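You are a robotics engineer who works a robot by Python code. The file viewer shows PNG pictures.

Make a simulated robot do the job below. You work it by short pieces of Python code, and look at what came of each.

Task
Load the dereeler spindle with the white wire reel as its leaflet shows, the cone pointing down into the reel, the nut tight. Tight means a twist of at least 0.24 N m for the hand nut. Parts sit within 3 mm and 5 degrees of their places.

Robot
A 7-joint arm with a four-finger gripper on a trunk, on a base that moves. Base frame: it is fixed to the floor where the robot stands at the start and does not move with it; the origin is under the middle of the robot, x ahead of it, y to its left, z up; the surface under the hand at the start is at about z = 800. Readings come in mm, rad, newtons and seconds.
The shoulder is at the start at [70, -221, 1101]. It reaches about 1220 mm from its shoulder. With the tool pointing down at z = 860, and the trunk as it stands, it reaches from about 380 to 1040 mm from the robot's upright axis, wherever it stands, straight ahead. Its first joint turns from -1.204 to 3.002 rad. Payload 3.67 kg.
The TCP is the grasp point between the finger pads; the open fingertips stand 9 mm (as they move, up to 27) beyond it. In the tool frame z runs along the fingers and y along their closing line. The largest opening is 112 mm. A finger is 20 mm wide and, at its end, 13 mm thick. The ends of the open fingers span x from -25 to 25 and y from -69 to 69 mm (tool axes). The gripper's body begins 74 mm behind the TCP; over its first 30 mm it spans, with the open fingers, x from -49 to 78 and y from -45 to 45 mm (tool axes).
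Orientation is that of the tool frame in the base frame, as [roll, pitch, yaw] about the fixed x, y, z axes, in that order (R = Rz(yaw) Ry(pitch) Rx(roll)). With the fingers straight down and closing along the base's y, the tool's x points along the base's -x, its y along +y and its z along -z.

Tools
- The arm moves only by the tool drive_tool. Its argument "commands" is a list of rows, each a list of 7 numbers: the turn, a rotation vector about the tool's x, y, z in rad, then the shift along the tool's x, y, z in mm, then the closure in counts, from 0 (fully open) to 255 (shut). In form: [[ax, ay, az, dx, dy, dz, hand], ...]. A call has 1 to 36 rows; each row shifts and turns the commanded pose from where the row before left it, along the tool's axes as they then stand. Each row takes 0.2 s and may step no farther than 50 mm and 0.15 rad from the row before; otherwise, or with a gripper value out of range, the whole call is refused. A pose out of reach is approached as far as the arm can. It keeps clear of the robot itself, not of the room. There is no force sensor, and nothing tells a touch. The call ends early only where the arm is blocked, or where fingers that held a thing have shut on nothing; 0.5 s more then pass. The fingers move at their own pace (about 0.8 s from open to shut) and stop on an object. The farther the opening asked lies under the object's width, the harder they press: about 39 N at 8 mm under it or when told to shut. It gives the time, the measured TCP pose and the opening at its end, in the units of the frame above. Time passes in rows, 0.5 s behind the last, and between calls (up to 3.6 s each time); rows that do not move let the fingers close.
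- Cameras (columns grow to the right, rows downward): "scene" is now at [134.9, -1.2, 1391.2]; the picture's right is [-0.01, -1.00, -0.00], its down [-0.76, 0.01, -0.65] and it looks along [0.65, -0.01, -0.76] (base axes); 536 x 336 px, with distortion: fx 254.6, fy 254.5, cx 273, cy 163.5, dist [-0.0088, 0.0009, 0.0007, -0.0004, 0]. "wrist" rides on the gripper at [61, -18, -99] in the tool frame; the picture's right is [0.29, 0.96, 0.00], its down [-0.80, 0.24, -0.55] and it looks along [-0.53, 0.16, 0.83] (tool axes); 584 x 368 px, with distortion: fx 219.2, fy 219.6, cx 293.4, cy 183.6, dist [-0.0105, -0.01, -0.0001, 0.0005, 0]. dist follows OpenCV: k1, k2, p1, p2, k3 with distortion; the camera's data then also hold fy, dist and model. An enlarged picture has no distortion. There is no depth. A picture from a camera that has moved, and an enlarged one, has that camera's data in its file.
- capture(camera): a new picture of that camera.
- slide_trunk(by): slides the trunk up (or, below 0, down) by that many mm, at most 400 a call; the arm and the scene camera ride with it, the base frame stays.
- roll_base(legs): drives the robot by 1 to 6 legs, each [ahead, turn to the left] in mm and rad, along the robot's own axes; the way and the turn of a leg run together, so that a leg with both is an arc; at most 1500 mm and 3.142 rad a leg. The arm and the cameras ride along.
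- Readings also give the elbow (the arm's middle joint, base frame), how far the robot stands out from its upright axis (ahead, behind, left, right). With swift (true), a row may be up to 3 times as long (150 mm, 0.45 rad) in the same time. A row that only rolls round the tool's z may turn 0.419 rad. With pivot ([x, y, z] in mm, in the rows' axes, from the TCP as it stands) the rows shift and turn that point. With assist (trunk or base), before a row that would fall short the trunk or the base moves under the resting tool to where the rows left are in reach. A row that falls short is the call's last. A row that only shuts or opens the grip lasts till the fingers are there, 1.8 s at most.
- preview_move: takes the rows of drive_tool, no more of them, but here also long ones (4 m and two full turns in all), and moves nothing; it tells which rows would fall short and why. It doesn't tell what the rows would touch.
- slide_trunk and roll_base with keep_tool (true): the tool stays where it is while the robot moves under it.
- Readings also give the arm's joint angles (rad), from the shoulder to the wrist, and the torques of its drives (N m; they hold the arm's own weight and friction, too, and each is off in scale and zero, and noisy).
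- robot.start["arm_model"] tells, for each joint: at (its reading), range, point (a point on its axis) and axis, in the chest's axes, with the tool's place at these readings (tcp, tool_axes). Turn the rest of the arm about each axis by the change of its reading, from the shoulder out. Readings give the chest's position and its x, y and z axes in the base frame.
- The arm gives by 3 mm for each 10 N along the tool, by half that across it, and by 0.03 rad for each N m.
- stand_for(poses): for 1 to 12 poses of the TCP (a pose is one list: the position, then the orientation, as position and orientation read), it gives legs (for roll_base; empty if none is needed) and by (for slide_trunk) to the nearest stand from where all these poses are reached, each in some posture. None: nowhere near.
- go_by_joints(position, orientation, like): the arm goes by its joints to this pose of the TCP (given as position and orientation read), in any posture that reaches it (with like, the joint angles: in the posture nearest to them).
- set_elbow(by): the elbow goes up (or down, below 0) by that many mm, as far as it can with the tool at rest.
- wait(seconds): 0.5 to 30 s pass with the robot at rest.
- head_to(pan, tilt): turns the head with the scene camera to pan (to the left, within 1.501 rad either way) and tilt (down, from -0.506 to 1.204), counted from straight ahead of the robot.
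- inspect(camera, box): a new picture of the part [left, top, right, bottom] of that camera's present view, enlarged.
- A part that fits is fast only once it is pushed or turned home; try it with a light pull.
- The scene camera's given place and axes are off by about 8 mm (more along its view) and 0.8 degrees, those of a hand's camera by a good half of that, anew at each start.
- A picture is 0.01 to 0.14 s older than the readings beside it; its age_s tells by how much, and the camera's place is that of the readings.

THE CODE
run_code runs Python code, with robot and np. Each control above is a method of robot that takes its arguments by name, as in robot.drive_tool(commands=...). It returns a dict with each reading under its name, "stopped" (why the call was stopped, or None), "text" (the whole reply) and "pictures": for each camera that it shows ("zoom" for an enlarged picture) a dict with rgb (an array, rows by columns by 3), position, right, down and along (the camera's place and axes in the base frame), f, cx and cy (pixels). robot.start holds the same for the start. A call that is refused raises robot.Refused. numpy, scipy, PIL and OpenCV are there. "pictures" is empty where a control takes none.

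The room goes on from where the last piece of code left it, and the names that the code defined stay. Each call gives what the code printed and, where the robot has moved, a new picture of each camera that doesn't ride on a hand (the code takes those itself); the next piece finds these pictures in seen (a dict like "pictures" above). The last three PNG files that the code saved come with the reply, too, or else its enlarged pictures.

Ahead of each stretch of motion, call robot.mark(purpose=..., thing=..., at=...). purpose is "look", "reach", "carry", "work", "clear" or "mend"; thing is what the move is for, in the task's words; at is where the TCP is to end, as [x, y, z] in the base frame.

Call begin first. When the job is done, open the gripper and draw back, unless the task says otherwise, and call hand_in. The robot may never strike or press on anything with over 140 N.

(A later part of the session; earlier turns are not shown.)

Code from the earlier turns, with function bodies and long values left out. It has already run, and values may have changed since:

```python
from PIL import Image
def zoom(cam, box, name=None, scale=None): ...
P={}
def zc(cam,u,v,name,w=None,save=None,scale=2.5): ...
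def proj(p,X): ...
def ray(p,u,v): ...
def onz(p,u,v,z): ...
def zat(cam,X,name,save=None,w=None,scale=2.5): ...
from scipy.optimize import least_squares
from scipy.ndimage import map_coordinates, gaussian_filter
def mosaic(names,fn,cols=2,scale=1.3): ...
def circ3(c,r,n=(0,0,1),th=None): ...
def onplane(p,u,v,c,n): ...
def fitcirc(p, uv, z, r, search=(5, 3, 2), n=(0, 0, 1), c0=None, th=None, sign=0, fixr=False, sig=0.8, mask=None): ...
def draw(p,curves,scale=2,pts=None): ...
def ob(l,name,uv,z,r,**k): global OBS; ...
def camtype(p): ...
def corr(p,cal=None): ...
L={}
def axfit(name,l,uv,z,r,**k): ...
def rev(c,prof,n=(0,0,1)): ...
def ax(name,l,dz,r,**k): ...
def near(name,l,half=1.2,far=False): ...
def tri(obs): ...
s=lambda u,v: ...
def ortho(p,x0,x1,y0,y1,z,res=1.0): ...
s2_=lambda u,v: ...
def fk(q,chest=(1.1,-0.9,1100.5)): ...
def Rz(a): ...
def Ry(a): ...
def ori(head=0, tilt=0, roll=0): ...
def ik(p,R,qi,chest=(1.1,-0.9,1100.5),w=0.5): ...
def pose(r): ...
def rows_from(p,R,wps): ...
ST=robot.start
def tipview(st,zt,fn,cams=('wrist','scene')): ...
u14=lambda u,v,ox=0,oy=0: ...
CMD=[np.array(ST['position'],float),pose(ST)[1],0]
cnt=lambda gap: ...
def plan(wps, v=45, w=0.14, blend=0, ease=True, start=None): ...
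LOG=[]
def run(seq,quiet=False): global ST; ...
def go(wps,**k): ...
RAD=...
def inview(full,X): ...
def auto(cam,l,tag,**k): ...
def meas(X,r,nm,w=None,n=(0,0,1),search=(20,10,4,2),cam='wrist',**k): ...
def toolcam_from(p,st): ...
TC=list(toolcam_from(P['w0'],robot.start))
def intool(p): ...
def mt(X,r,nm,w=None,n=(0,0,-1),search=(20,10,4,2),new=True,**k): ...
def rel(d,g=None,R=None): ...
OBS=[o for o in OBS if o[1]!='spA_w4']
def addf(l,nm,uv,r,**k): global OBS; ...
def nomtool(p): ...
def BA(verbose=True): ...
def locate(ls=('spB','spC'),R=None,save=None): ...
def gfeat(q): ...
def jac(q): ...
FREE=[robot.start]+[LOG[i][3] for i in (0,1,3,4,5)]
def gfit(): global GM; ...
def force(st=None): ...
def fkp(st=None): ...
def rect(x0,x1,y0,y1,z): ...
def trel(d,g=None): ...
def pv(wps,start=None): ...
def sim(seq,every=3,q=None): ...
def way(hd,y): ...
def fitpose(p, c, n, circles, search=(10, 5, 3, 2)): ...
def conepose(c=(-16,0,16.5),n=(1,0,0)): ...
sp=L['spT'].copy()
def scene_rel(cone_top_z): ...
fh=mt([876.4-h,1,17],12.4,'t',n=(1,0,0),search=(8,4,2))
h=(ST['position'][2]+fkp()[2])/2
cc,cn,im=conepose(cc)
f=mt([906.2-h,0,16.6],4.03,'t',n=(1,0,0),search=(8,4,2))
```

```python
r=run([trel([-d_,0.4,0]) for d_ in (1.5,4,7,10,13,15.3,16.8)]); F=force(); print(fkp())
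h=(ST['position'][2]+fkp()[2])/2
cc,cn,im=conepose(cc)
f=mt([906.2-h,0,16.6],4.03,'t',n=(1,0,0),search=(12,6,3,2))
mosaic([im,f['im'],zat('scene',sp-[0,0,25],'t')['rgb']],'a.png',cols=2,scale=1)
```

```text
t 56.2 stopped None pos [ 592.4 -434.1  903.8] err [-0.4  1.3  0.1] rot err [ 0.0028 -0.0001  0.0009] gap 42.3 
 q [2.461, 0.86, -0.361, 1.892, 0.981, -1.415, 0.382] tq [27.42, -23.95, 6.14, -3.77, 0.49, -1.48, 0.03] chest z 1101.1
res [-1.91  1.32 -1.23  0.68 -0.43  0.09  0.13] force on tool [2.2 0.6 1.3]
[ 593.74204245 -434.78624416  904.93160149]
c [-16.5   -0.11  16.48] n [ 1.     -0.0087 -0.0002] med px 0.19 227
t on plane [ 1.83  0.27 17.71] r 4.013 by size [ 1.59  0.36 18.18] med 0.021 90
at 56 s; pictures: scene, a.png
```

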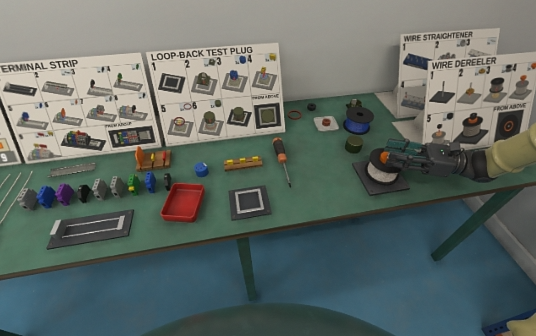

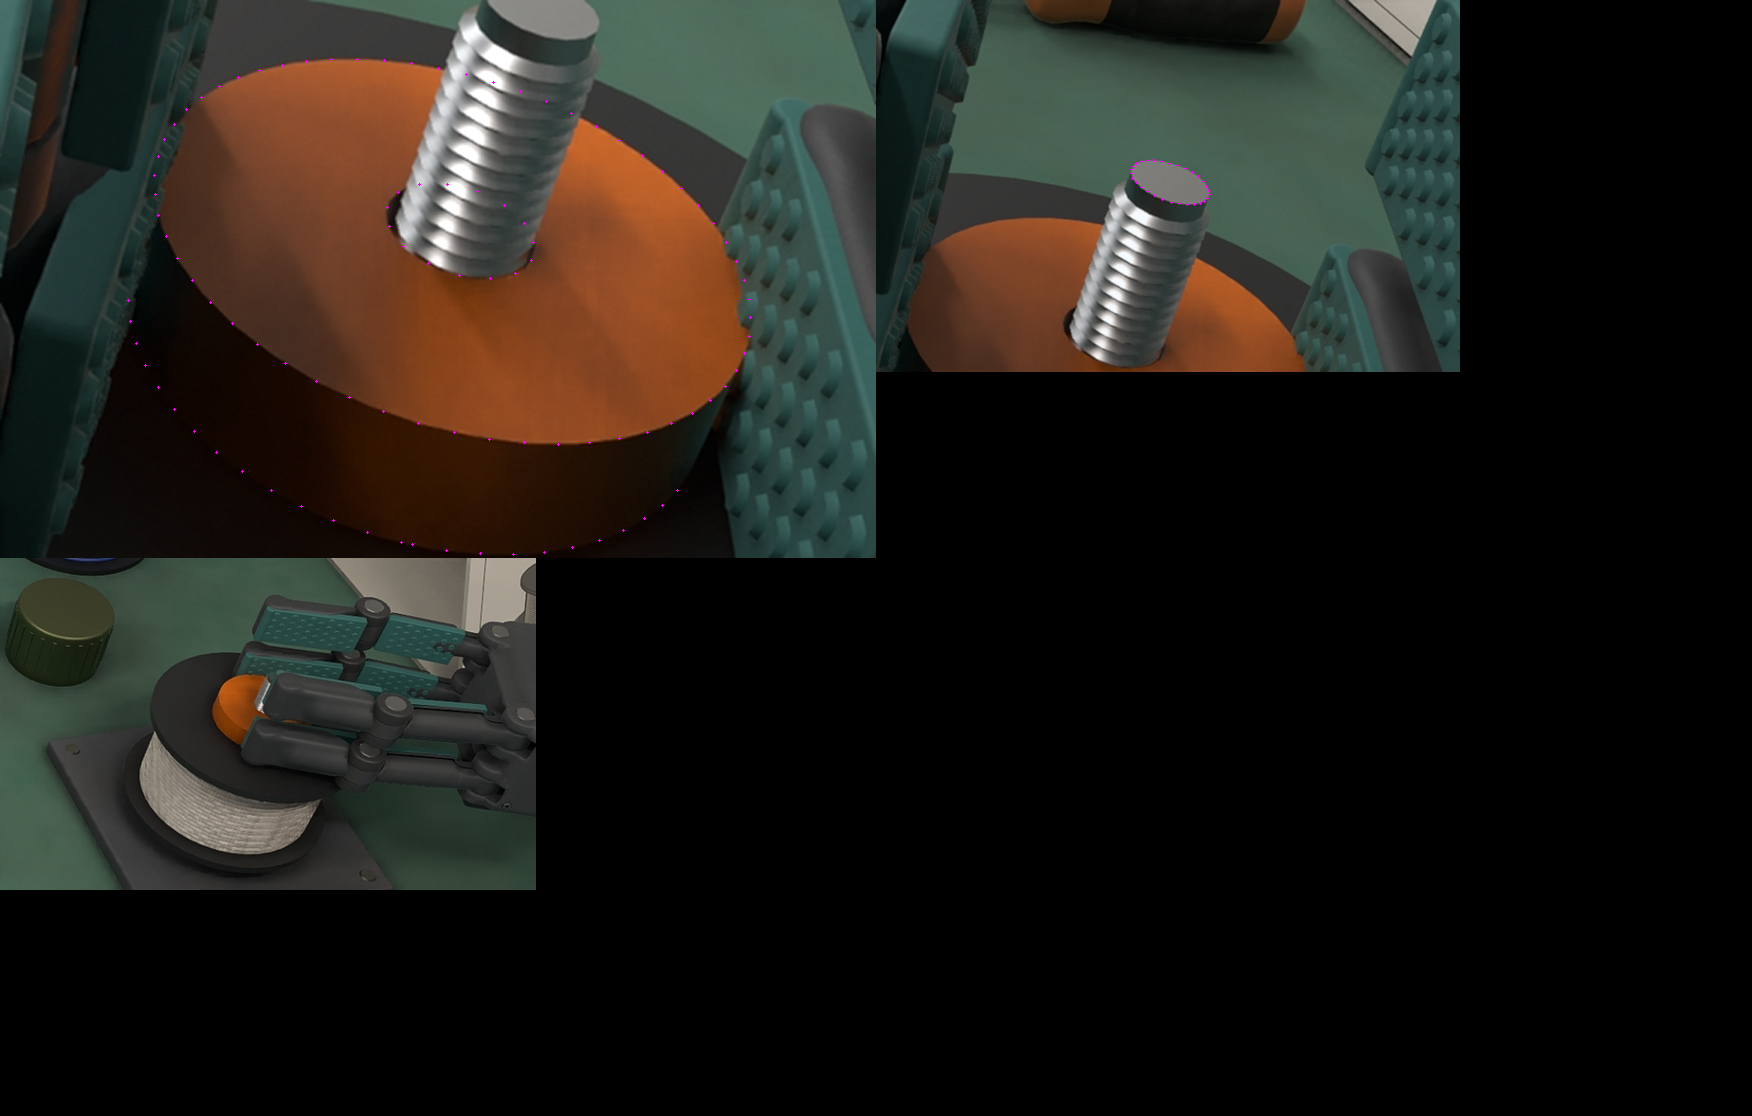

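```python
robot.mark(purpose='clear',thing='orange cone',at=list(CMD[0]+[0,0,70]))
r=run([rel([0,0,0],cnt(58))]); force()
cc2,cn2,im=conepose(cc-[0.7,0,0])
f=mt([2.4,0,16.6],4.03,'t',n=(1,0,0),search=(12,6,3,2))
def octa(c,af,ang,m=10):
    R_=af/2/np.cos(np.pi/8); a=np.radians(ang)+np.pi/8+np.arange(9)*np.pi/4
    V=np.c_[R_*np.cos(a),R_*np.sin(a),0*a]+c; t=np.linspace(0.12,0.88,m)[:,None]
    return np.concatenate([V[i]*(1-t)+V[i+1]*t for i in range(8)])
def fitoct(p,c,af,ang,search=(5,3,2),freez=False,sig=1.0):
    c=np.array(c,float); img=gaussian_filter(np.sqrt(p['rgb'].astype(float)+4),(sig,sig,0))
    for s_ in search:
        q=proj(p,octa(c,af,ang)).reshape(8,10,2); t=q[:,-1]-q[:,0]; t/=np.linalg.norm(t,axis=1)[:,None]
        nn=np.repeat(np.c_[t[:,1],-t[:,0]],10,0); q=q.reshape(-1,2); ss=np.arange(-s_,s_+.01,.2)
        S=q[:,None]+ss[None,:,None]*nn[:,None]
        V=np.stack([map_coordinates(img[...,k],[S[...,1],S[...,0]],order=3,mode='nearest') for k in range(3)],-1)
        gm=np.linalg.norm(np.gradient(V,axis=1),axis=2); j=gm.argmax(1); E=S[np.arange(len(j)),j]; ok=(j>0)&(j<len(ss)-1)
        un=lambda x:(c+[x[0],x[1],x[2] if freez else 0],af+(0 if freez else x[2]),ang+x[3])
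        so=least_squares(lambda x:((proj(p,octa(*un(x)))-E)*nn).sum(1)[ok],np.zeros(4),loss='cauchy',f_scale=0.5)
        c,af,ang=un(so.x)
    print('oct c',c.round(2),'af',round(af,2),'ang',round(ang,2),'med',np.median(abs(so.fun)).round(2),ok.sum()); return c,af,ang
p=corr(P['nut0']); nh=onz(p,*[o for o in OBS if o[:2]==('nutH','nut0')][0][2],824.2)
for uv in [(588,361),(612,381),(661,381),(705,362),(718,334),(692,314),(646,313),(601,333)]:
    v=onz(p,*s(*uv),824.2)-nh; print(np.linalg.norm(v).round(1),((np.degrees(np.arctan2(v[1],v[0]))-22.5)%45).round(1))
def bright(a,k=3): return (255*(np.clip(a/255*k,0,1))**0.8).astype(np.uint8)
q=proj(p,nh).astype(int); crop=P['nut0']['rgb'][q[1]-35:q[1]+55,q[0]-60:q[0]+60]
Image.fromarray(bright(crop,2.5)).resize((960,720),Image.BICUBIC).save('a.png')
```

```text
t 56.8 stopped None pos [ 590.8 -436.7  903.9] err [-2.  -1.3  0.2] rot err [ 0.0048 -0.0003  0.0009] gap 58.1 
 q [2.459, 0.862, -0.363, 1.892, 0.979, -1.417, 0.38] tq [29.19, -25.75, 7.28, -4.27, 0.89, -1.49, -0.02] chest z 1101.1
res [-0.08 -0.47 -0.05  0.13 -0.02  0.08  0.08] force on tool [-0.1 -0.3  0.4]
c [-17.17   0.57  18.3 ] n [ 1.     -0.0046  0.0041] med px 0.2 266
t on plane [ 2.4   0.43 15.54] r 3.972 by size [ 1.55  0.73 17.19] med 0.017 54
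17.3 12.9
17.7 9.7
17.0 8.9
17.2 10.0
17.7 9.8
17.5 8.6
16.9 6.9
16.6 11.7
at 57 s; pictures: scene, a.png
```

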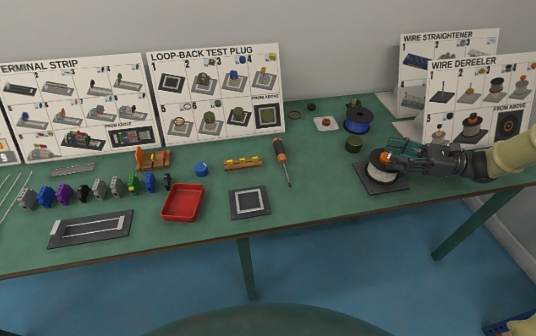

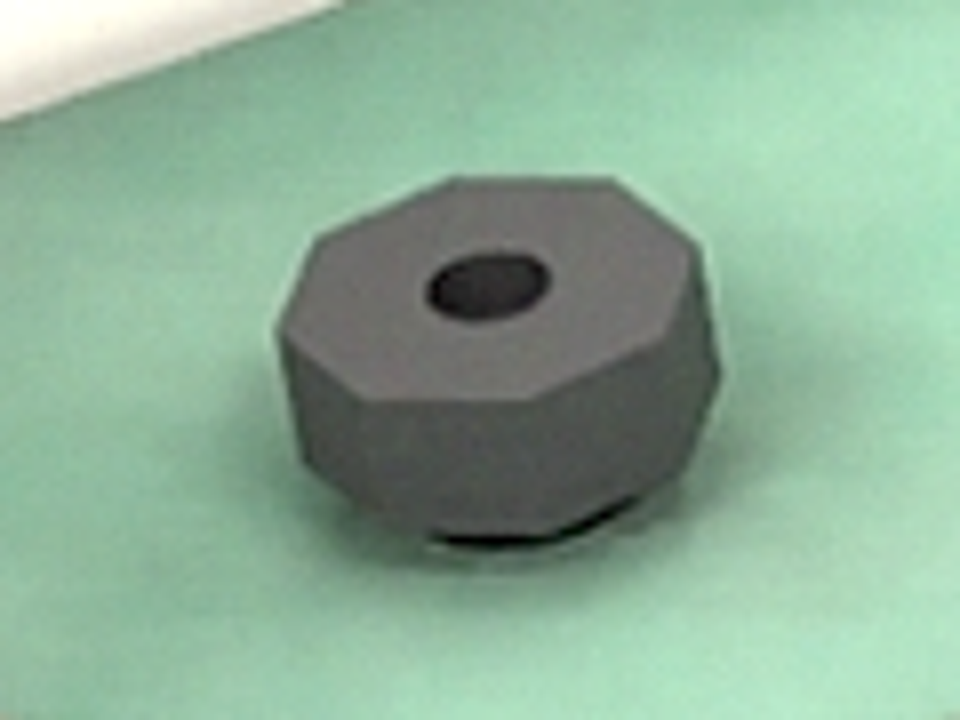

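```python
FREE.append(LOG[-1][3]); gfit()
for nm in ('nut0','nut_s2'):
    p=corr(P[nm]); nh=onz(p,*[o for o in OBS if o[:2]==('nutH',nm)][0][2],824.2); fitoct(p,nh,32,9.8,search=(3,2))
nt=L['nutH'].copy(); Rn=ori(9.8); g=CMD[2]
W=[rel([0,0,65]),([650,-370,985],ori(62,45,125),g),([nt[0]-45,nt[1]-8,945],ori(5,3,3),cnt(48)),([nt[0]-1,nt[1],880],Rn,cnt(48))]
s0_=rel([0,0,8]); seq=[s0_]+plan(W,blend=1,start=s0_); print(len(seq))
r=pv(seq); q=sim(seq,2)
```

```text
oct c [ 971.   -294.27  824.2 ] af 33.01 ang 10.42 med 0.01 77
oct c [ 971.37 -293.35  824.2 ] af 33.11 ang 10.27 med 0.01 76
24
every row is in reach
0 [ 593. -435.  912.] z [ 0.34  0.94 -0.  ] [ 2.48  0.85 -0.37  1.9   0.98 -1.42  0.39] 0.0 elb [ 302. -622. 1342.] wr [ 517. -644.  912.]
2 [ 595. -432.  961.] z [ 0.33  0.94 -0.04] [ 2.59  0.79 -0.43  1.93  0.99 -1.41  0.41] 0.0 elb [ 286. -601. 1386.] wr [ 522. -641.  968.]
4 [ 607. -419.  973.] z [ 0.3   0.93 -0.2 ] [ 2.63  0.7  -0.43  1.94  0.94 -1.31  0.31] 0.0 elb [ 290. -569. 1423.] wr [ 542. -626. 1017.]
6 [ 620. -404.  977.] z [ 0.28  0.88 -0.38] [ 2.66  0.61 -0.42  1.96  0.9  -1.18  0.18] 0.0 elb [ 293. -532. 1456.] wr [ 558. -600. 1060.]
8 [ 633. -389.  980.] z [ 0.29  0.79 -0.54] [ 2.7   0.52 -0.4   1.99  0.88 -1.02  0.06] 0.0 elb [ 293. -493. 1487.] wr [ 570. -564. 1100.]
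10 [ 648. -374.  984.] z [ 0.31  0.67 -0.68] [ 2.72  0.44 -0.37  2.03  0.87 -0.85 -0.06] 0.0 elb [ 291. -454. 1513.] wr [ 579. -522. 1133.]
12 [ 690. -360.  979.] z [ 0.25  0.58 -0.78] [ 2.65  0.34 -0.3   1.95  0.79 -0.81 -0.12] 0.0 elb [ 329. -405. 1515.] wr [ 634. -488. 1151.]
14 [ 745. -347.  971.] z [ 0.16  0.48 -0.86] [ 2.55  0.23 -0.26  1.79  0.68 -0.86 -0.15] 0.0 elb [ 382. -349. 1499.] wr [ 709. -453. 1162.]
16 [ 800. -333.  963.] z [ 0.09  0.36 -0.93] [ 2.45  0.13 -0.24  1.64  0.57 -0.9  -0.19] 0.0 elb [ 426. -296. 1475.] wr [ 780. -412. 1169.]
18 [ 855. -319.  955.] z [ 0.05  0.21 -0.98] [ 2.36  0.03 -0.24  1.48  0.46 -0.93 -0.24] 0.0 elb [ 463. -249. 1443.] wr [ 843. -366. 1172.]
20 [ 910. -306.  945.] z [ 0.04  0.06 -1.  ] [ 2.26 -0.04 -0.26  1.31  0.35 -0.96 -0.3 ] 0.0 elb [ 495. -209. 1403.] wr [ 900. -318. 1166.]
22 [ 961. -295.  894.] z [ 0.01  0.   -1.  ] [ 2.1  -0.05 -0.25  1.1   0.29 -1.02 -0.38] 0.0 elb [ 538. -206. 1332.] wr [ 958. -296. 1116.]
23 [ 970. -294.  880.] z [-0. -0. -1.] [ 2.06 -0.04 -0.25  1.05  0.28 -1.04 -0.39] 0.0 elb [ 547. -208. 1313.] wr [ 970. -294. 1102.]
at 57 s; pictures: scene
```

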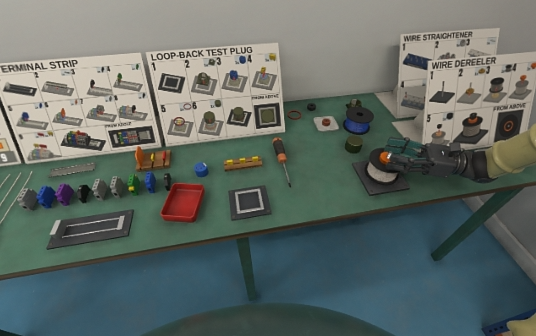

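```python
Rn=ori(10.35)
W=[rel([0,0,70]),([650,-370,988],ori(62,45,125),g),([nt[0]-45,nt[1]-8,945],ori(5,3,3),cnt(48)),([nt[0]-1,nt[1],878],Rn,cnt(48))]
seq=[s0_]+plan(W,blend=1,start=s0_)
robot.mark(purpose='reach',thing='hand nut',at=[nt[0],nt[1],831])
r=run(seq); force()
def nutpose(c,ang=0,af=33.0,freez=True,search=(20,10,4,2),w=None):
    u,v=proj(intool(P['w0']),np.array(c,float)); p=intool(zc('wrist',u,v,'np',w))
    c,af,ang=fitoct(p,c,af,ang,search=search,freez=freez); q=dict(p); q['rgb']=bright(p['rgb'],1.8)
    return c,af,ang,draw(q,[octa(c,af,ang,4)],1)
nc,af,na,im=nutpose([-1,0,54],freez=False)
mosaic([im,robot.capture(camera='wrist')['pictures']['wrist']['rgb'],zat('scene',nt,'t')['rgb'],zat('scene',sp-[0,0,25],'t')['rgb']],'a.png')
```

```text
t 62.1 stopped None pos [ 971.4 -292.   876.4] err [ 1.1  1.7 -1.6] rot err [0.0014 0.0013 0.005 ] gap 47.8 
 q [2.053, -0.035, -0.232, 1.038, 0.258, -1.044, -0.396] tq [57.92, 0.09, -3.42, -14.93, 0.31, -0.04, -0.09] chest z 1101.1
res [ 0.39 -0.43  0.56 -0.02  0.06 -0.12  0.  ] force on tool [ 0.4 -0.7 -0.4]
oct c [-0.71 -1.34 54.  ] af 33.52 ang -0.06 med 0.67 58
at 62 s; pictures: scene, a.png
```

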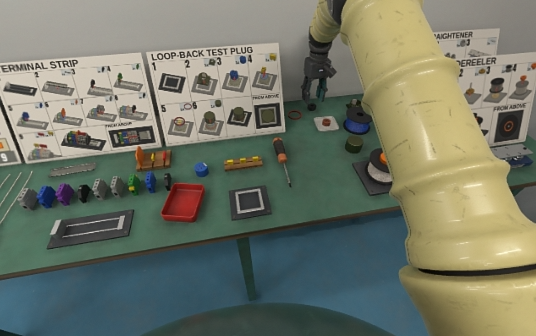

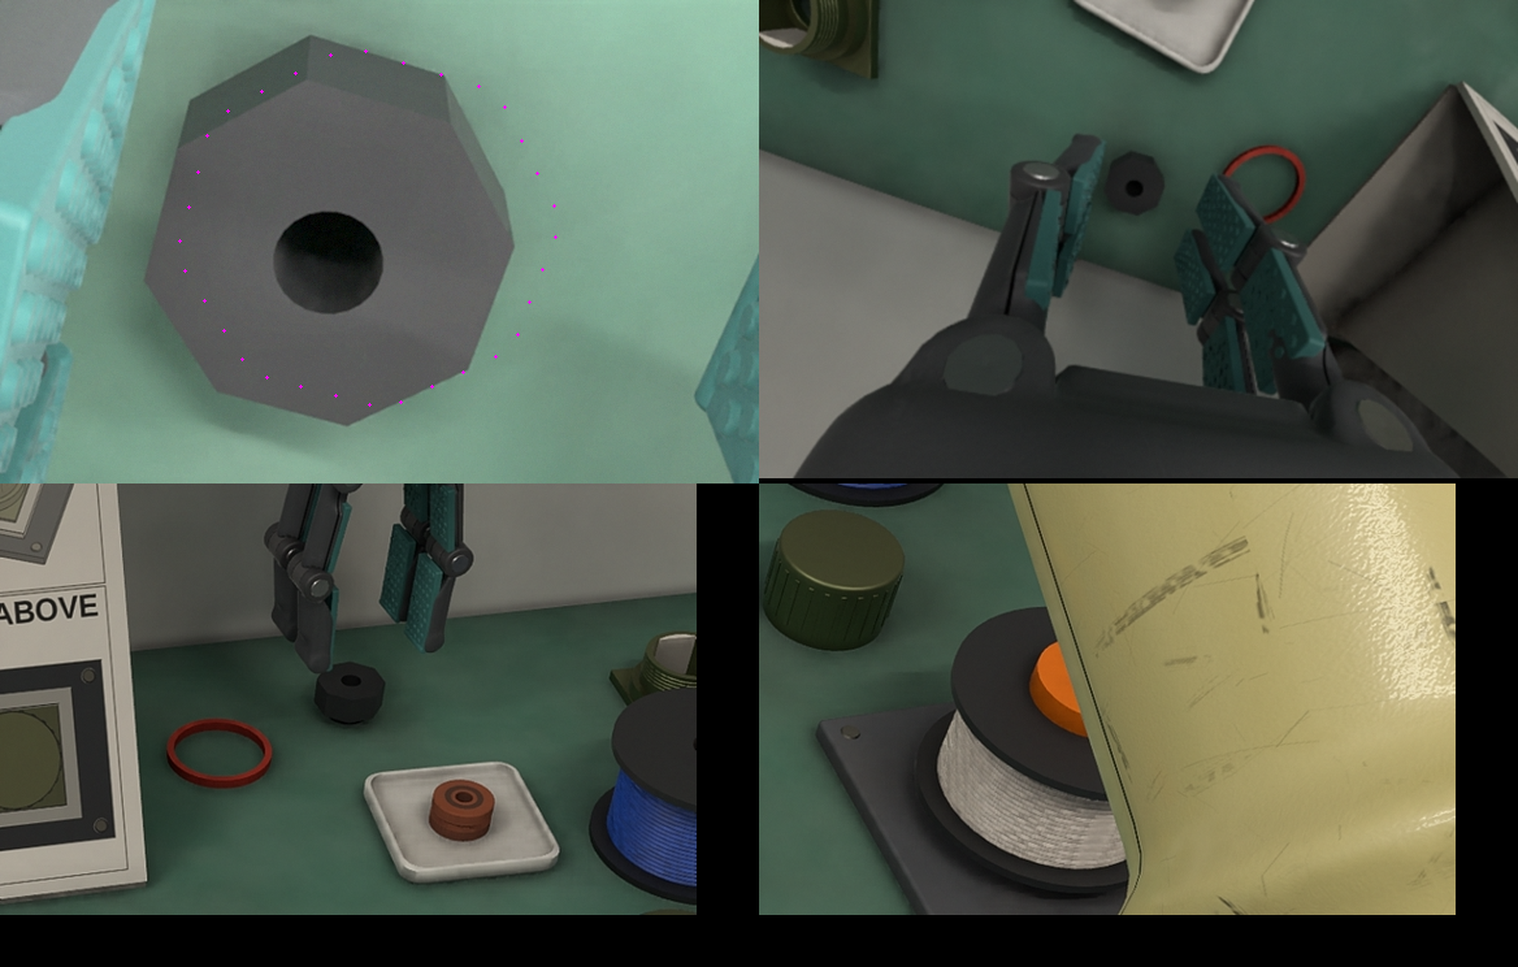

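```python
FREE.append(LOG[-1][3]); gfit()
P['nutH_w17']=P['np']
addf('nutH','nutH_w17',(329/1.3,262/1.3),5.1,search=(5,3,2))
sol=BA(False); print(L['nutH'],L['spT'])
def nutpose(c,ang=0,af=33.0,freez=True,search=(8,4,2),w=None):
    c=np.array(c,float); u,v=proj(intool(P['w0']),c); p=intool(zc('wrist',u,v,'np',w))
    f=fitcirc(p,None,0,5.1,c0=c,search=(30,12,4,2),sign=1); print('hole',f['c'].round(2),f['r'].round(3))
    if abs(f['r']-5.1)<0.4: c=f['c']
    c,af,ang=fitoct(p,c,af,ang,search=search,freez=freez); q=dict(p); q['rgb']=bright(p['rgb'],1.8)
    return c,af,ang,draw(q,[octa(c,af,ang,4)],1)
tp,tR=pose(ST); c0=tR.T@(L['nutH']-tp); print(c0,fkp())
nc,af,na,im=nutpose(c0,freez=False)
p=intool(P['np']); 
for dz in (16,17,18): print(dz,proj(p,nc+[af/2,-af/2*np.tan(np.pi/8),dz])*1.3)
print(proj(intool(P['nutH_w17']),[nc+[af/2,-af/2*np.tan(np.pi/8),dz] for dz in (0,16,18)])*1.3)
Image.fromarray(im).save('a.png')
```

```text
nutH nutH_w17 [ 974.95 -297.68  824.22] 5.13 0.002 90
s [ 2.9417  1.7944 -5.4733 -0.0117 -0.0011 -0.0169] [0.9908 1.3139 0.913  0.0018 0.0014 0.0012]
w [-2.6619 -0.7877  2.5515  0.0011 -0.0013 -0.0011] [0.2323 0.237  0.3312 0.0014 0.0012 0.0012]
chi2 33.631740047718665 70 max 1.8763331538521635 5
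[ 977.08282089 -296.33712425  819.6663697 ] [ 597.81268631 -420.20619575  906.08202984]
[-4.84163601 -5.40163116 56.72028604] [ 972.36982924 -291.91562429  878.02068438]
hole [-5.4  -3.96 56.72] 5.267
oct c [-5.39 -3.97 56.72] af 33.18 ang 0.05 med 0.2 79
16 [376.40761714  18.27318395]
17 [376.67778185  15.33846032]
18 [376.94529611  12.43252778]
[[305.15639293  79.55865155]
 [309.92547235  27.75347638]
 [310.46897187  21.84959315]]
at 62 s; pictures: a.png
```

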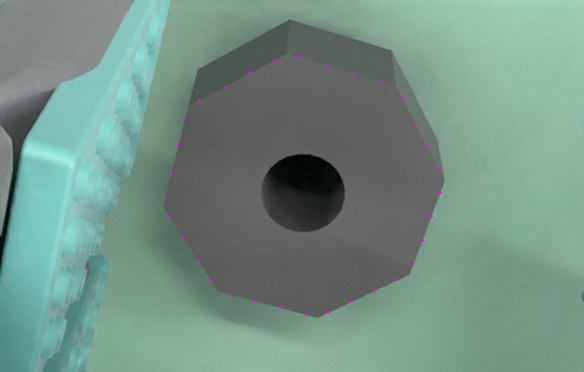

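```python
robot.mark(purpose='reach',thing='hand nut',at=[977,-296,831])
r=go([trel([-5.5,-3.9,24]),trel([-5.5,-3.9,43])],v=16,blend=0.7); force()
AF=33.26
def nutpose(c,ang=0,af=AF,freez=True,search=(8,4,2),w=130):
    c=np.array(c,float); u,v=proj(intool(P['w0']),c); p=intool(zc('wrist',u,v,'np',w))
    f=fitcirc(p,None,0,5.28,c0=c,search=(24,10,4,2),sign=1); print('hole',f['c'].round(2),f['r'].round(3))
    if abs(f['r']-5.28)<0.4: c=f['c']
    c,af,ang=fitoct(p,c,af,ang,search=search,freez=freez); q=dict(p); q['rgb']=bright(p['rgb'],1.8)
    return c,af,ang,draw(q,[octa(c,af,ang,4)],1)
nc,af,na,im=nutpose([0,0,14]); Image.fromarray(im).save('a.png')
```

```text
t 63.1 stopped None pos [ 977.2 -296.   833.9] err [ 0.8  0.6 -1.1] rot err [ 0.0017 -0.0007  0.005 ] gap 47.8 
 q [1.993, -0.024, -0.225, 1.009, 0.257, -1.011, -0.394] tq [59.87, 0.89, -3.02, -14.21, 0.29, 0.06, -0.13] chest z 1101.1
res [ 1.54  0.45  0.72  0.44  0.03 -0.01 -0.04] force on tool [ 0.3 -0.5 -0.2]
hole [-0.06 -0.27 14.  ] 5.244
oct c [-0.49 -0.13 14.79] af 33.26 ang -0.03 med 0.18 78
at 63 s; pictures: scene, a.png
```

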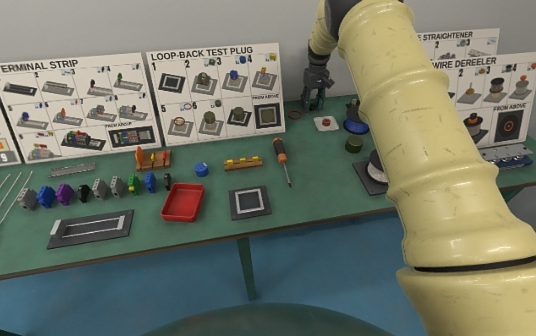

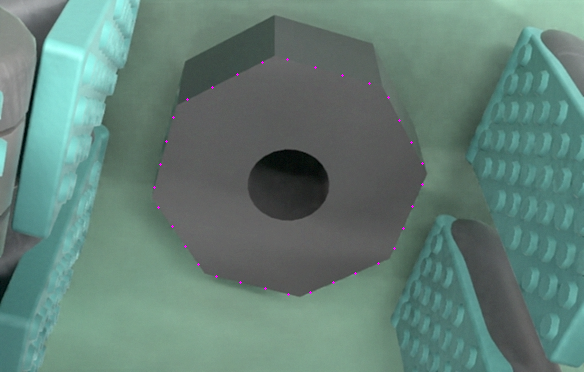

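```python
r=run([trel([-0.6,0,3.4],cnt(42))],quiet=True)
nc,af,na,im=nutpose([0,0,11.4])
if abs(nc[0]-0.1)<0.9:
    r=run([trel([0,0,0],cnt(22))]); force()
    nc,af,na,im=nutpose([0,0,11.4])
Image.fromarray(im).save('a.png')
```

```text
hole [-0.42 -0.9  11.4 ] 5.255
oct c [-0.69 -0.81 11.91] af 33.26 ang -0.12 med 0.15 76
t 64.5 stopped None pos [ 977.  -295.3  832.3] err [0.  1.2 0.7] rot err [ 0.0017 -0.0007  0.005 ] gap 33.2 
 q [1.99, -0.024, -0.223, 1.007, 0.257, -1.009, -0.394] tq [57.4, 0.11, -3.85, -15.06, 0.24, 0.14, -0.09] chest z 1101.1
res [-0.97 -0.36 -0.15 -0.41 -0.02  0.07  0.  ] force on tool [-0.5  0.1  0.3]
hole [ 0.16 -0.54 11.4 ] 5.245
oct c [-0.28 -0.34 12.2 ] af 33.26 ang 0.27 med 0.35 70
at 65 s; pictures: scene, a.png
```

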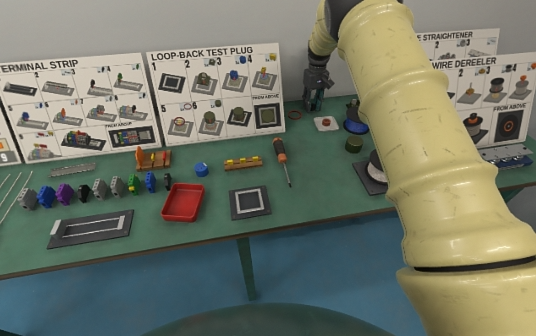

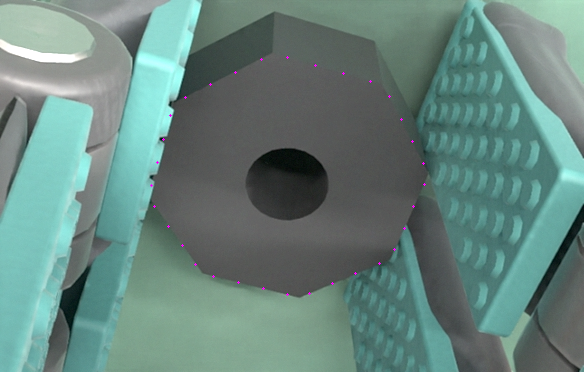

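```python
g=CMD[2]; sp=L['spT'].copy(); YAW=122
W=[([965,-298,935],ori(22),g),([700,-390,1005],ori(100),g),([sp[0],sp[1],996],ori(YAW),g)]
s0_=rel([0,0,8]); seq=[s0_]+plan(W,blend=1,start=s0_); print(len(seq))
r=pv(seq); q=sim(seq,30)
if 'every row' in r['text']:
    robot.mark(purpose='carry',thing='hand nut onto the dereeler spindle',at=[sp[0],sp[1],935])
    r=run(seq); force(); print(r['text'])
    nc,af,na,im=nutpose([0,0,12])
    h=(ST['position'][2]+fkp()[2])/2
    f=mt([0,0,h-906.1],4.03,'t',search=(14,6,3,2))
    mosaic([im,f['im'],robot.capture(camera='wrist')['pictures']['wrist']['rgb'],zat('scene',sp+[0,0,15],'t')['rgb']],'a.png')
```

```text
17
every row is in reach
0 [ 977. -296.  840.] z [-0. -0. -1.] [ 2.   -0.03 -0.23  1.01  0.26 -1.01 -0.39] 0.0 elb [ 558. -217. 1285.] wr [ 977. -296. 1061.]
16 [ 598. -420.  996.] z [ 0.  0. -1.] [ 2.85  0.44 -0.14  2.07 -0.54 -0.77 -2.  ] 0.0 elb [ 241. -446. 1540.] wr [ 598. -420. 1218.]
t 68.4 stopped None pos [ 597.9 -419.4  995.1] err [ 0.1  0.8 -0.9] rot err [0.0014 0.0016 0.0003] gap 33.2 
 q [2.841, 0.417, -0.155, 2.065, -0.508, -0.764, -2.032] tq [28.16, -14.34, 5.54, -10.82, 0.24, -0.02, -0.09] chest z 1100.4
res [-0.27  1.83 -0.53  0.45 -0.02 -0.1   0.  ] force on tool [0.4 0.4 1.3]
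t: 68.4
position: [597.9, -419.4, 995.1]
orientation: [3.141, 0.002, -1.012]
finger_gap: 33.2
joint angles: [2.841, 0.417, -0.155, 2.065, -0.508, -0.764, -2.032]
joint torques: [28.16, -14.34, 5.54, -10.82, 0.24, -0.02, -0.09]
elbow: [246.5, -438.1, 1543.5]
joints allow a turn about the tool's z of: [3.142, -1.396]
trunk travel left (down, up): [-549.0, 291.0]
robot x, y, heading: [2.4, -3.2, 0.001]
stands out: [671.0, 280.0, 300.0, 516.0]
chest position: [1.0, 0.5, 1100.4]
chest axes: [[1.0, 0.0002, -0.0003], [-0.0002, 1.0, 0.0001], [0.0003, -0.0001, 1.0]]
head pan, tilt: [-0.15, 0.799]
hole [-0.04 -0.45 12.  ] 5.257
oct c [-0.25 -0.28 12.35] af 33.26 ang 0.23 med 0.25 77
t on plane [ 0.63 -0.73 88.8 ] r 3.984 by size [-0.05 -0.51 90.93] med 0.028 88
at 68 s; pictures: scene, a.png
```

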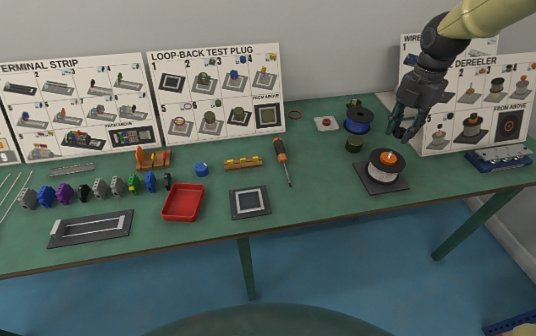

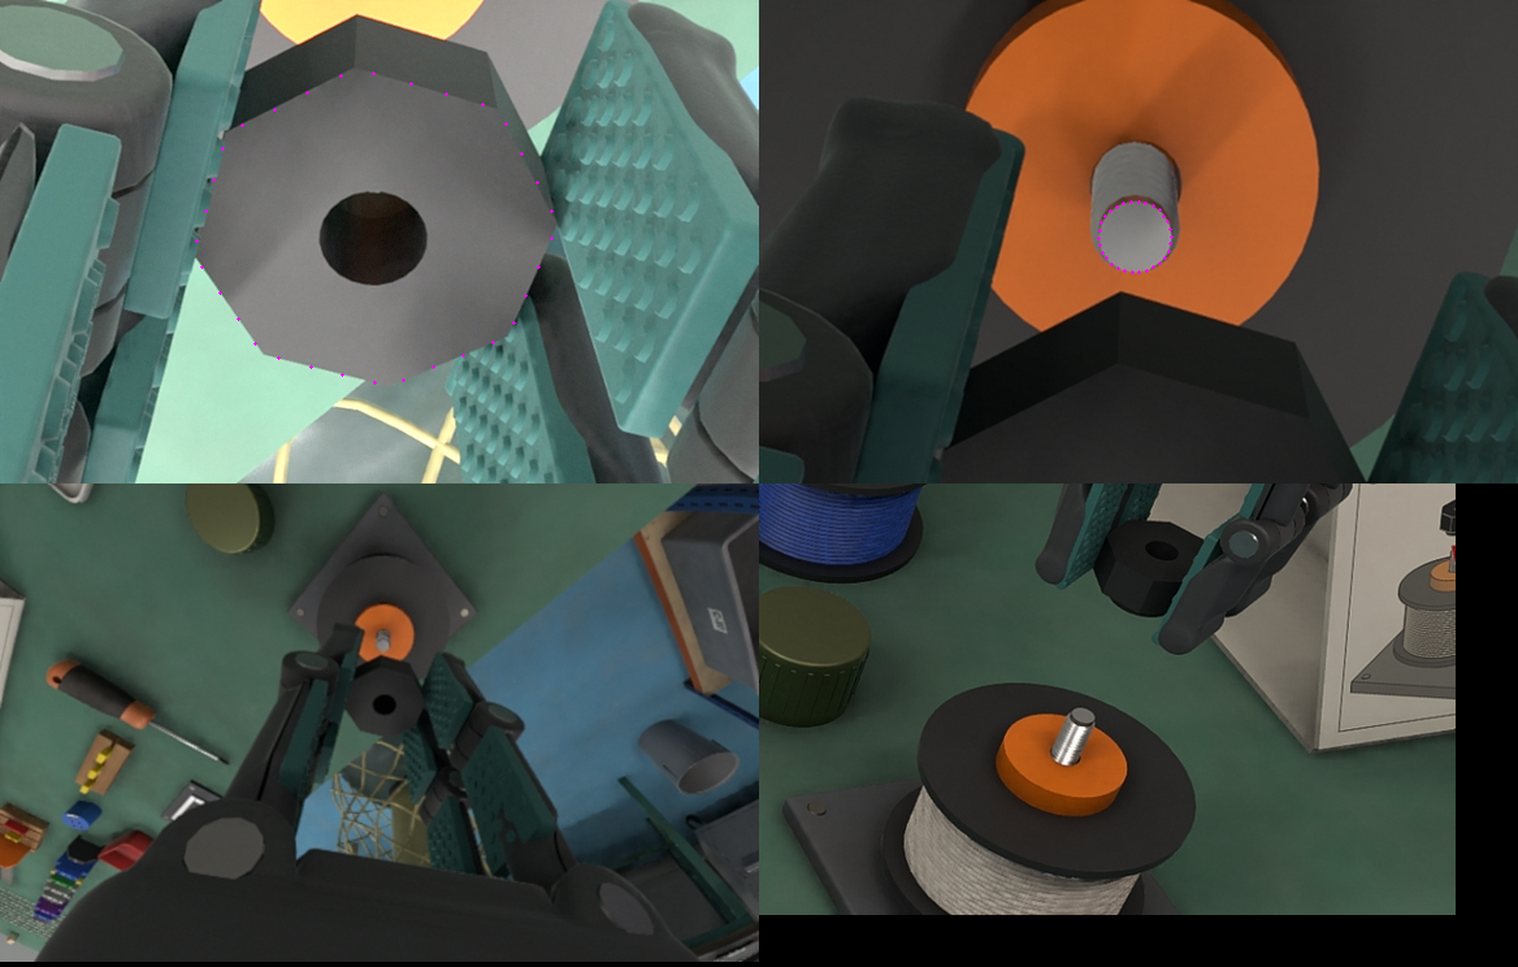

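```python
FREE.append(LOG[-1][3]); gfit()
ims=[auto('wrist',l,'w18',sign=-1) for l in ['spA','spC','spD']]
RAD['spT']=4.03; ims.append(auto('wrist','spT','w18'))
sol=BA(); print(TC[0])
X=locate(('spA','spC','spD'))
nc,af,na,im=nutpose([0,0,12])
f=mt([0,0,X[2]-L['spT'][2]],4.03,'t',search=(14,6,3,2))
f=mt([0,0,X[2]-L['spT'][2]+19.8],22,'t',search=(14,6,3,2))
mosaic([i for i in ims if i is not None],'a.png',scale=1)
rows=[[0,0,-0.8,0,0,55,205]]+[[0,0,0.4,0,0,0.1,205]]*15
print(robot.preview_move(commands=rows)['text'])
```

```text
spA spA_w18 [ 650.5 -360.   810.9] 3.46 0.04 90 [-10.9   2.3] ok
spC spC_w18 [ 547.9 -476.4  810.9] 3.47 0.04 90 [-13.    0.9] ok
spD spD_w18 [ 655.1 -472.5  810.9] 2.99 0.1 58 [7.2 1.8] BAD
spT spT_w18 [ 599.1 -418.6  906.1] 4.0 0.03 84 [-14.4   0.6] ok
coneH [597.8 273.  824.2] [0.7 0.7 0.5]
discH [782.2   9.5 824.2] [0.5 0.4 0.4]
lbA [591.9  36.6 807.3] [0.5 0.4 0.6]
lbB [597.7 -57.  807.3] [0.4 0.4 0.6]
lbC [514.3 -61.8 807.3] [0.6 0.5 0.6]
lbD [508.5  31.7 807.3] [0.6 0.5 0.6]
nutH [ 977.3 -295.9  819.3] [0.8 0.4 1.1]
reelH [ 690.2 -256.9  857.4] [0.5 0.5 0.9]
spA [ 649.4 -361.5  810.9] [0.3 0.3 0.5]
spB [ 539.8 -368.3  810.9] [0.3 0.3 0.5]
spC [ 546.6 -477.9  810.8] [0.4 0.4 0.5]
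spD [ 656.3 -471.1  810.9] [0.4 0.3 0.5]
spT [ 598.  -419.7  905.9] [0.3 0.3 0.4]
tsA [558.2 310.1 807.3] [0.7 0.8 0.6]
s [ 3.1438  1.5514 -4.8346 -0.0121 -0.0019 -0.0166] [0.9851 1.3071 0.8768 0.0018 0.0014 0.0012]
w [-2.6312 -0.7385  2.6978  0.0011 -0.0003 -0.0005] [0.2039 0.2179 0.3081 0.0012 0.001  0.0011]
chi2 46.12018560795486 76 max 2.0800278258263205 54
[[ 0.1255 -0.0674  0.1181  0.0001  0.0003 -0.0004]
 [-0.3288  0.5995  0.1527 -0.0008 -0.0012 -0.0007]
 [-0.094   0.0829 -0.137  -0.0002 -0.0003  0.0002]
 [-0.1949 -0.2365 -0.0476  0.0002 -0.0001 -0.    ]
 [ 0.4752 -0.2084 -0.0468  0.0006  0.0008  0.0008]
 [ 0.352  -0.3189  0.8313 -0.0001  0.0001 -0.0008]
 [ 0.3734  0.5428  0.1033 -0.0004  0.0002  0.    ]
 [ 1.04    0.048  -0.2656  0.0003  0.0012  0.0008]]
[ 59.79635256 -19.8620548  -96.33264006]
readings [ 598.12 -419.27  995.21] by screws [ 597.28 -419.74  995.7 ] cmd [ 597.81 -420.21  996.  ] [('spA', np.float64(0.21)), ('spC', np.float64(0.22)), ('spD', np.float64(0.14))]
hole [-0.08 -0.25 12.  ] 5.255
oct c [-0.19 -0.13 12.2 ] af 33.26 ang 0.33 med 0.33 76
t on plane [ 0.3  -0.38 89.8 ] r 4.005 by size [-0.07 -0.26 90.98] med 0.028 87
t on plane [  0.02  -0.08 109.6 ] r 21.991 by size [ -0.    -0.07 109.68] med 0.028 58
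every row is in reach
at 68 s; pictures: scene, a.png
```

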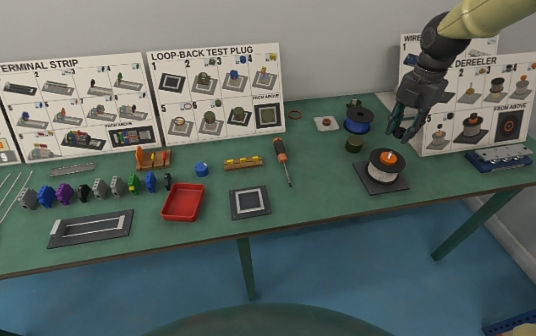

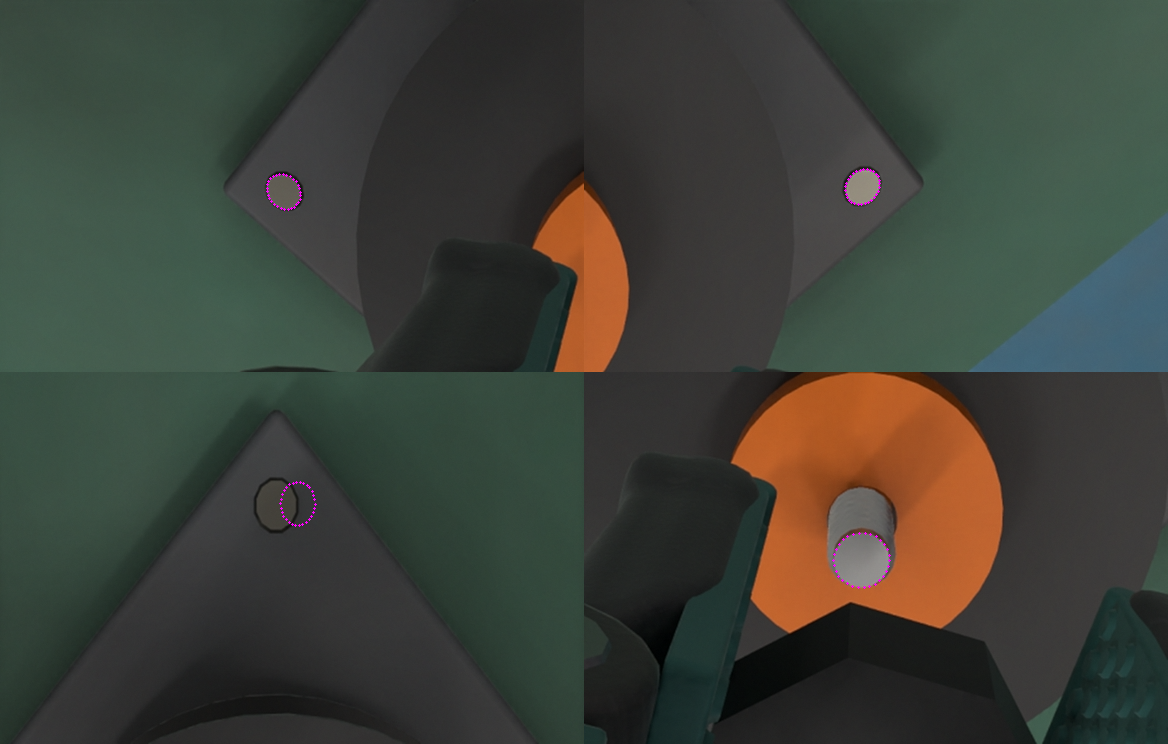

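```python
YAW=167; sp=L['spT'].copy()
r=go([([598.1,-420.3,942.3],ori(YAW),g)],v=20); force()
X=locate(('spA','spD'),save='a.png'); print('want',sp[:2]-(CMD[1]@nc)[:2])
```

```text
t 70.2 stopped None pos [ 597.4 -420.6  942. ] err [-0.7 -0.3 -0.3] rot err [ 0.0004 -0.0011 -0.0001] gap 33.2 
 q [2.78, 0.599, -0.054, 2.087, -0.81, -0.775, -2.566] tq [29.23, -19.72, 8.95, -9.24, 0.35, 0.08, -0.01] chest z 1100.4
res [ 0.29 -0.12 -0.14 -0.03  0.08  0.05  0.08] force on tool [-0.1 -0.1  0.1]
readings [ 597.29 -419.93  942.5 ] by screws [ 597.34 -419.56  942.4 ] cmd [ 598.1 -420.3  942.3] [('spA', np.float64(0.09)), ('spD', np.float64(0.09))]
want [ 598.1964564  -419.86581367]
at 70 s; pictures: scene, a.png
```

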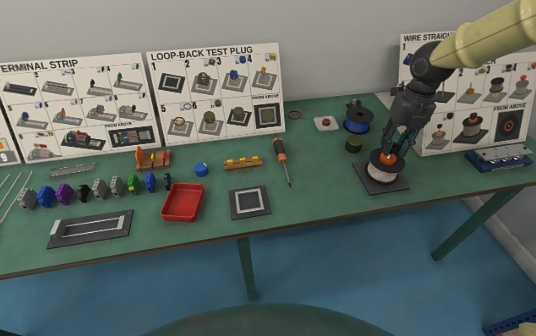

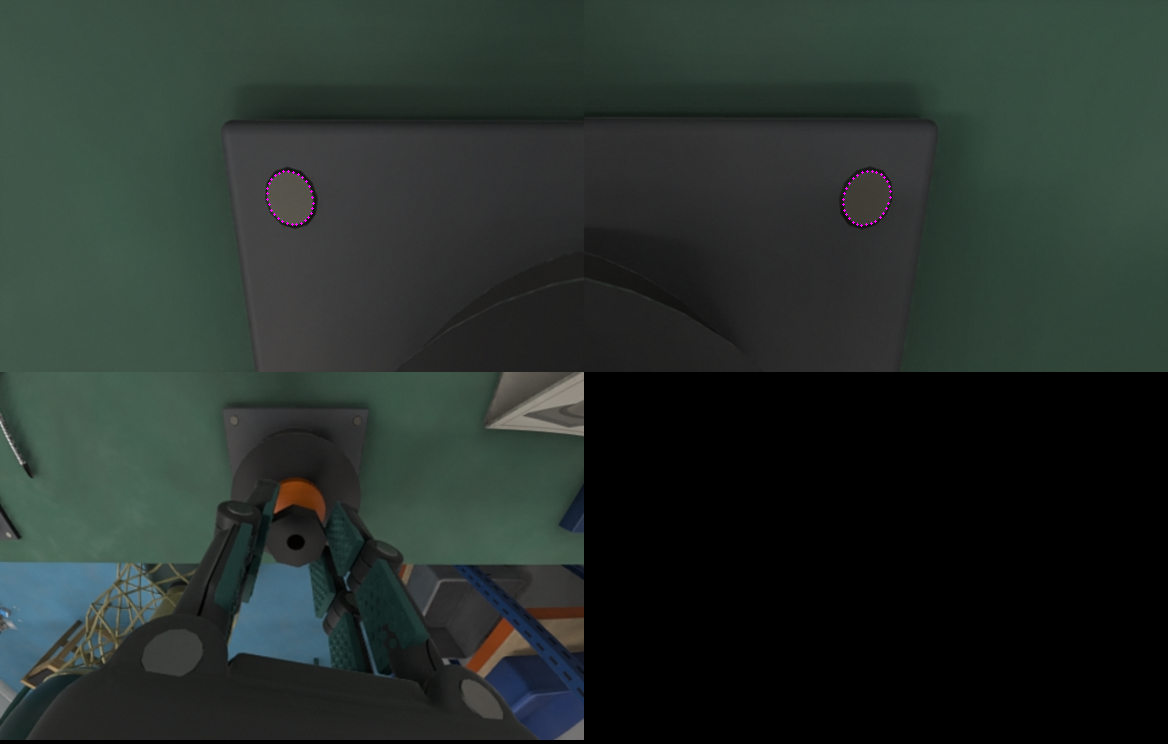

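```python
FREE.append(LOG[-1][3]); gfit()
r=run([rel([0.8,-0.2,-d_]) for d_ in (1.5,3,4.5,6,7.5)]); F=force()
X=locate(('spA','spD')); nc,af,na,im=nutpose(nc); print('bottom',X[2]-nc[2]-20)
mosaic([im,zat('scene',sp+[0,0,5],'t')['rgb']],'a.png')
```

```text
t 71.5 stopped None pos [ 599.  -420.2  933.7] err [ 0.1  0.3 -1.1] rot err [ 0.0004 -0.0011 -0.0021] gap 33.2 
 q [2.766, 0.597, -0.054, 2.087, -0.815, -0.763, -2.56] tq [29.0, -19.83, 9.17, -9.02, 0.21, 0.14, -0.05] chest z 1100.4
res [-0.29 -0.39  0.18  0.06 -0.06  0.1   0.04] force on tool [-0.4 -0.2  0.5]
readings [ 598.37 -419.71  934.73] by screws [ 598.47 -419.86  935.24] cmd [ 598.9 -420.5  934.8] [('spA', np.float64(0.19)), ('spD', np.float64(0.19))]
hole [-0.19 -0.21 12.2 ] 5.27
oct c [-0.11 -0.2  12.03] af 33.26 ang -0.19 med 0.48 74
bottom 903.2104448168357
at 72 s; pictures: scene, a.png
```

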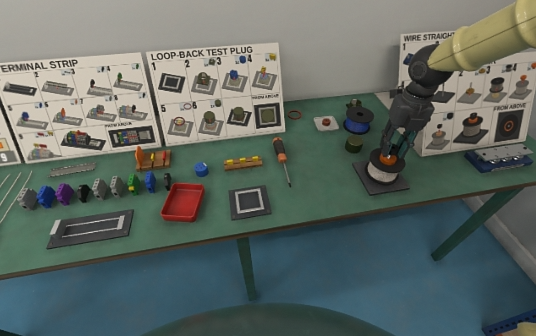

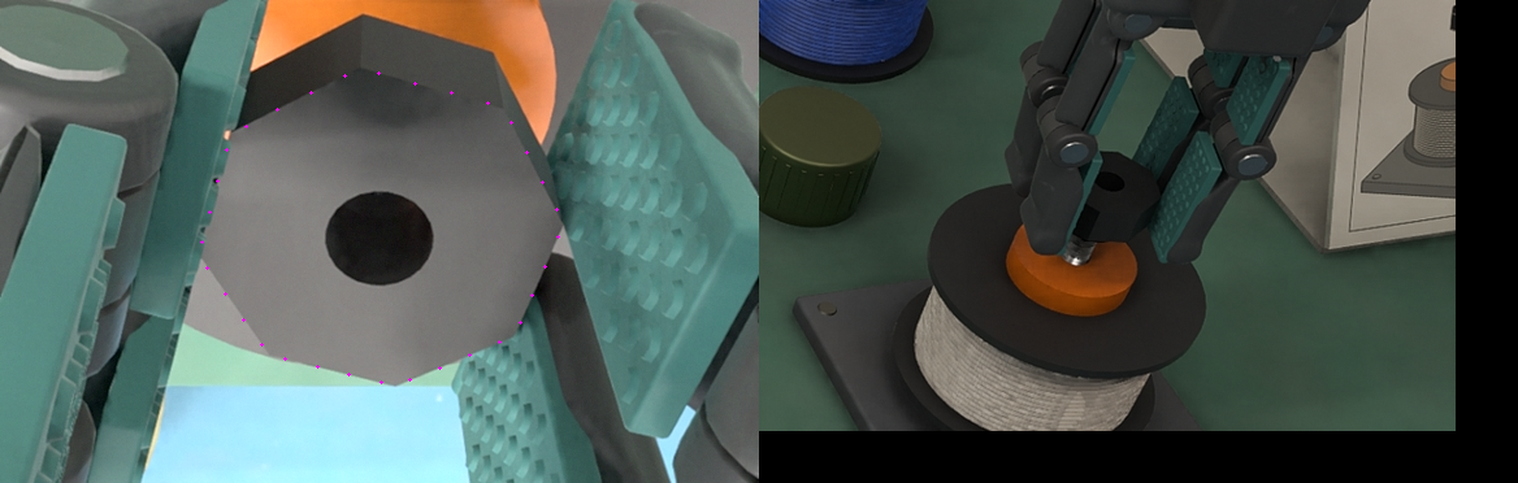

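```python
for i in range(6):
    dx=-0.25 if i==0 else 0
    r=run([rel([dx,0,-1.3]),rel([dx,0,-2.6])],quiet=True); F=force()
    X=locate(('spA','spD'))
    if F[2]>2.5 or X[2]-CMD[0][2]>1.8: break
nc,af,na,im=nutpose(nc); print('bottom',X[2]-nc[2]-20)
mosaic([im,zat('scene',sp+[0,0,5],'t')['rgb']],'a.png')
```

```text
res [-0.06 -0.06  0.45  0.13 -0.01  0.01  0.03] force on tool [ 0.  -0.4 -0.3]
readings [ 598.12 -419.95  932.67] by screws [ 597.86 -419.72  932.4 ] cmd [ 598.65 -420.5   932.2 ] [('spA', np.float64(0.19)), ('spD', np.float64(0.19))]
res [-0.05 -0.47  0.48  0.14 -0.04  0.05  0.01] force on tool [-0.1 -0.4 -0.3]
readings [ 598.22 -419.33  929.74] by screws [ 598.21 -419.62  929.75] cmd [ 598.65 -420.5   929.6 ] [('spA', np.float64(0.18)), ('spD', np.float64(0.19))]
res [-0.59  0.79  0.24 -0.4   0.05 -0.1  -0.05] force on tool [ 0.2  0.1 -0.7]
readings [ 597.95 -420.82  928.  ] by screws [ 598.13 -420.08  927.93] cmd [ 598.65 -420.5   927.  ] [('spA', np.float64(0.19)), ('spD', np.float64(0.18))]
res [-3.28  1.87 -1.07  2.02  0.13 -0.39 -0.07] force on tool [ 1.8 -0.4  4.5]
readings [ 598.4  -420.06  926.37] by screws [ 598.65 -419.64  926.3 ] cmd [ 598.65 -420.5   924.4 ] [('spA', np.float64(0.17)), ('spD', np.float64(0.16))]
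hole [ 0.1  -0.15 12.03] 5.254
oct c [-0.15 -0.05 12.46] af 33.26 ang -0.09 med 0.19 78
bottom 893.8345818190688
at 74 s; pictures: scene, a.png
```

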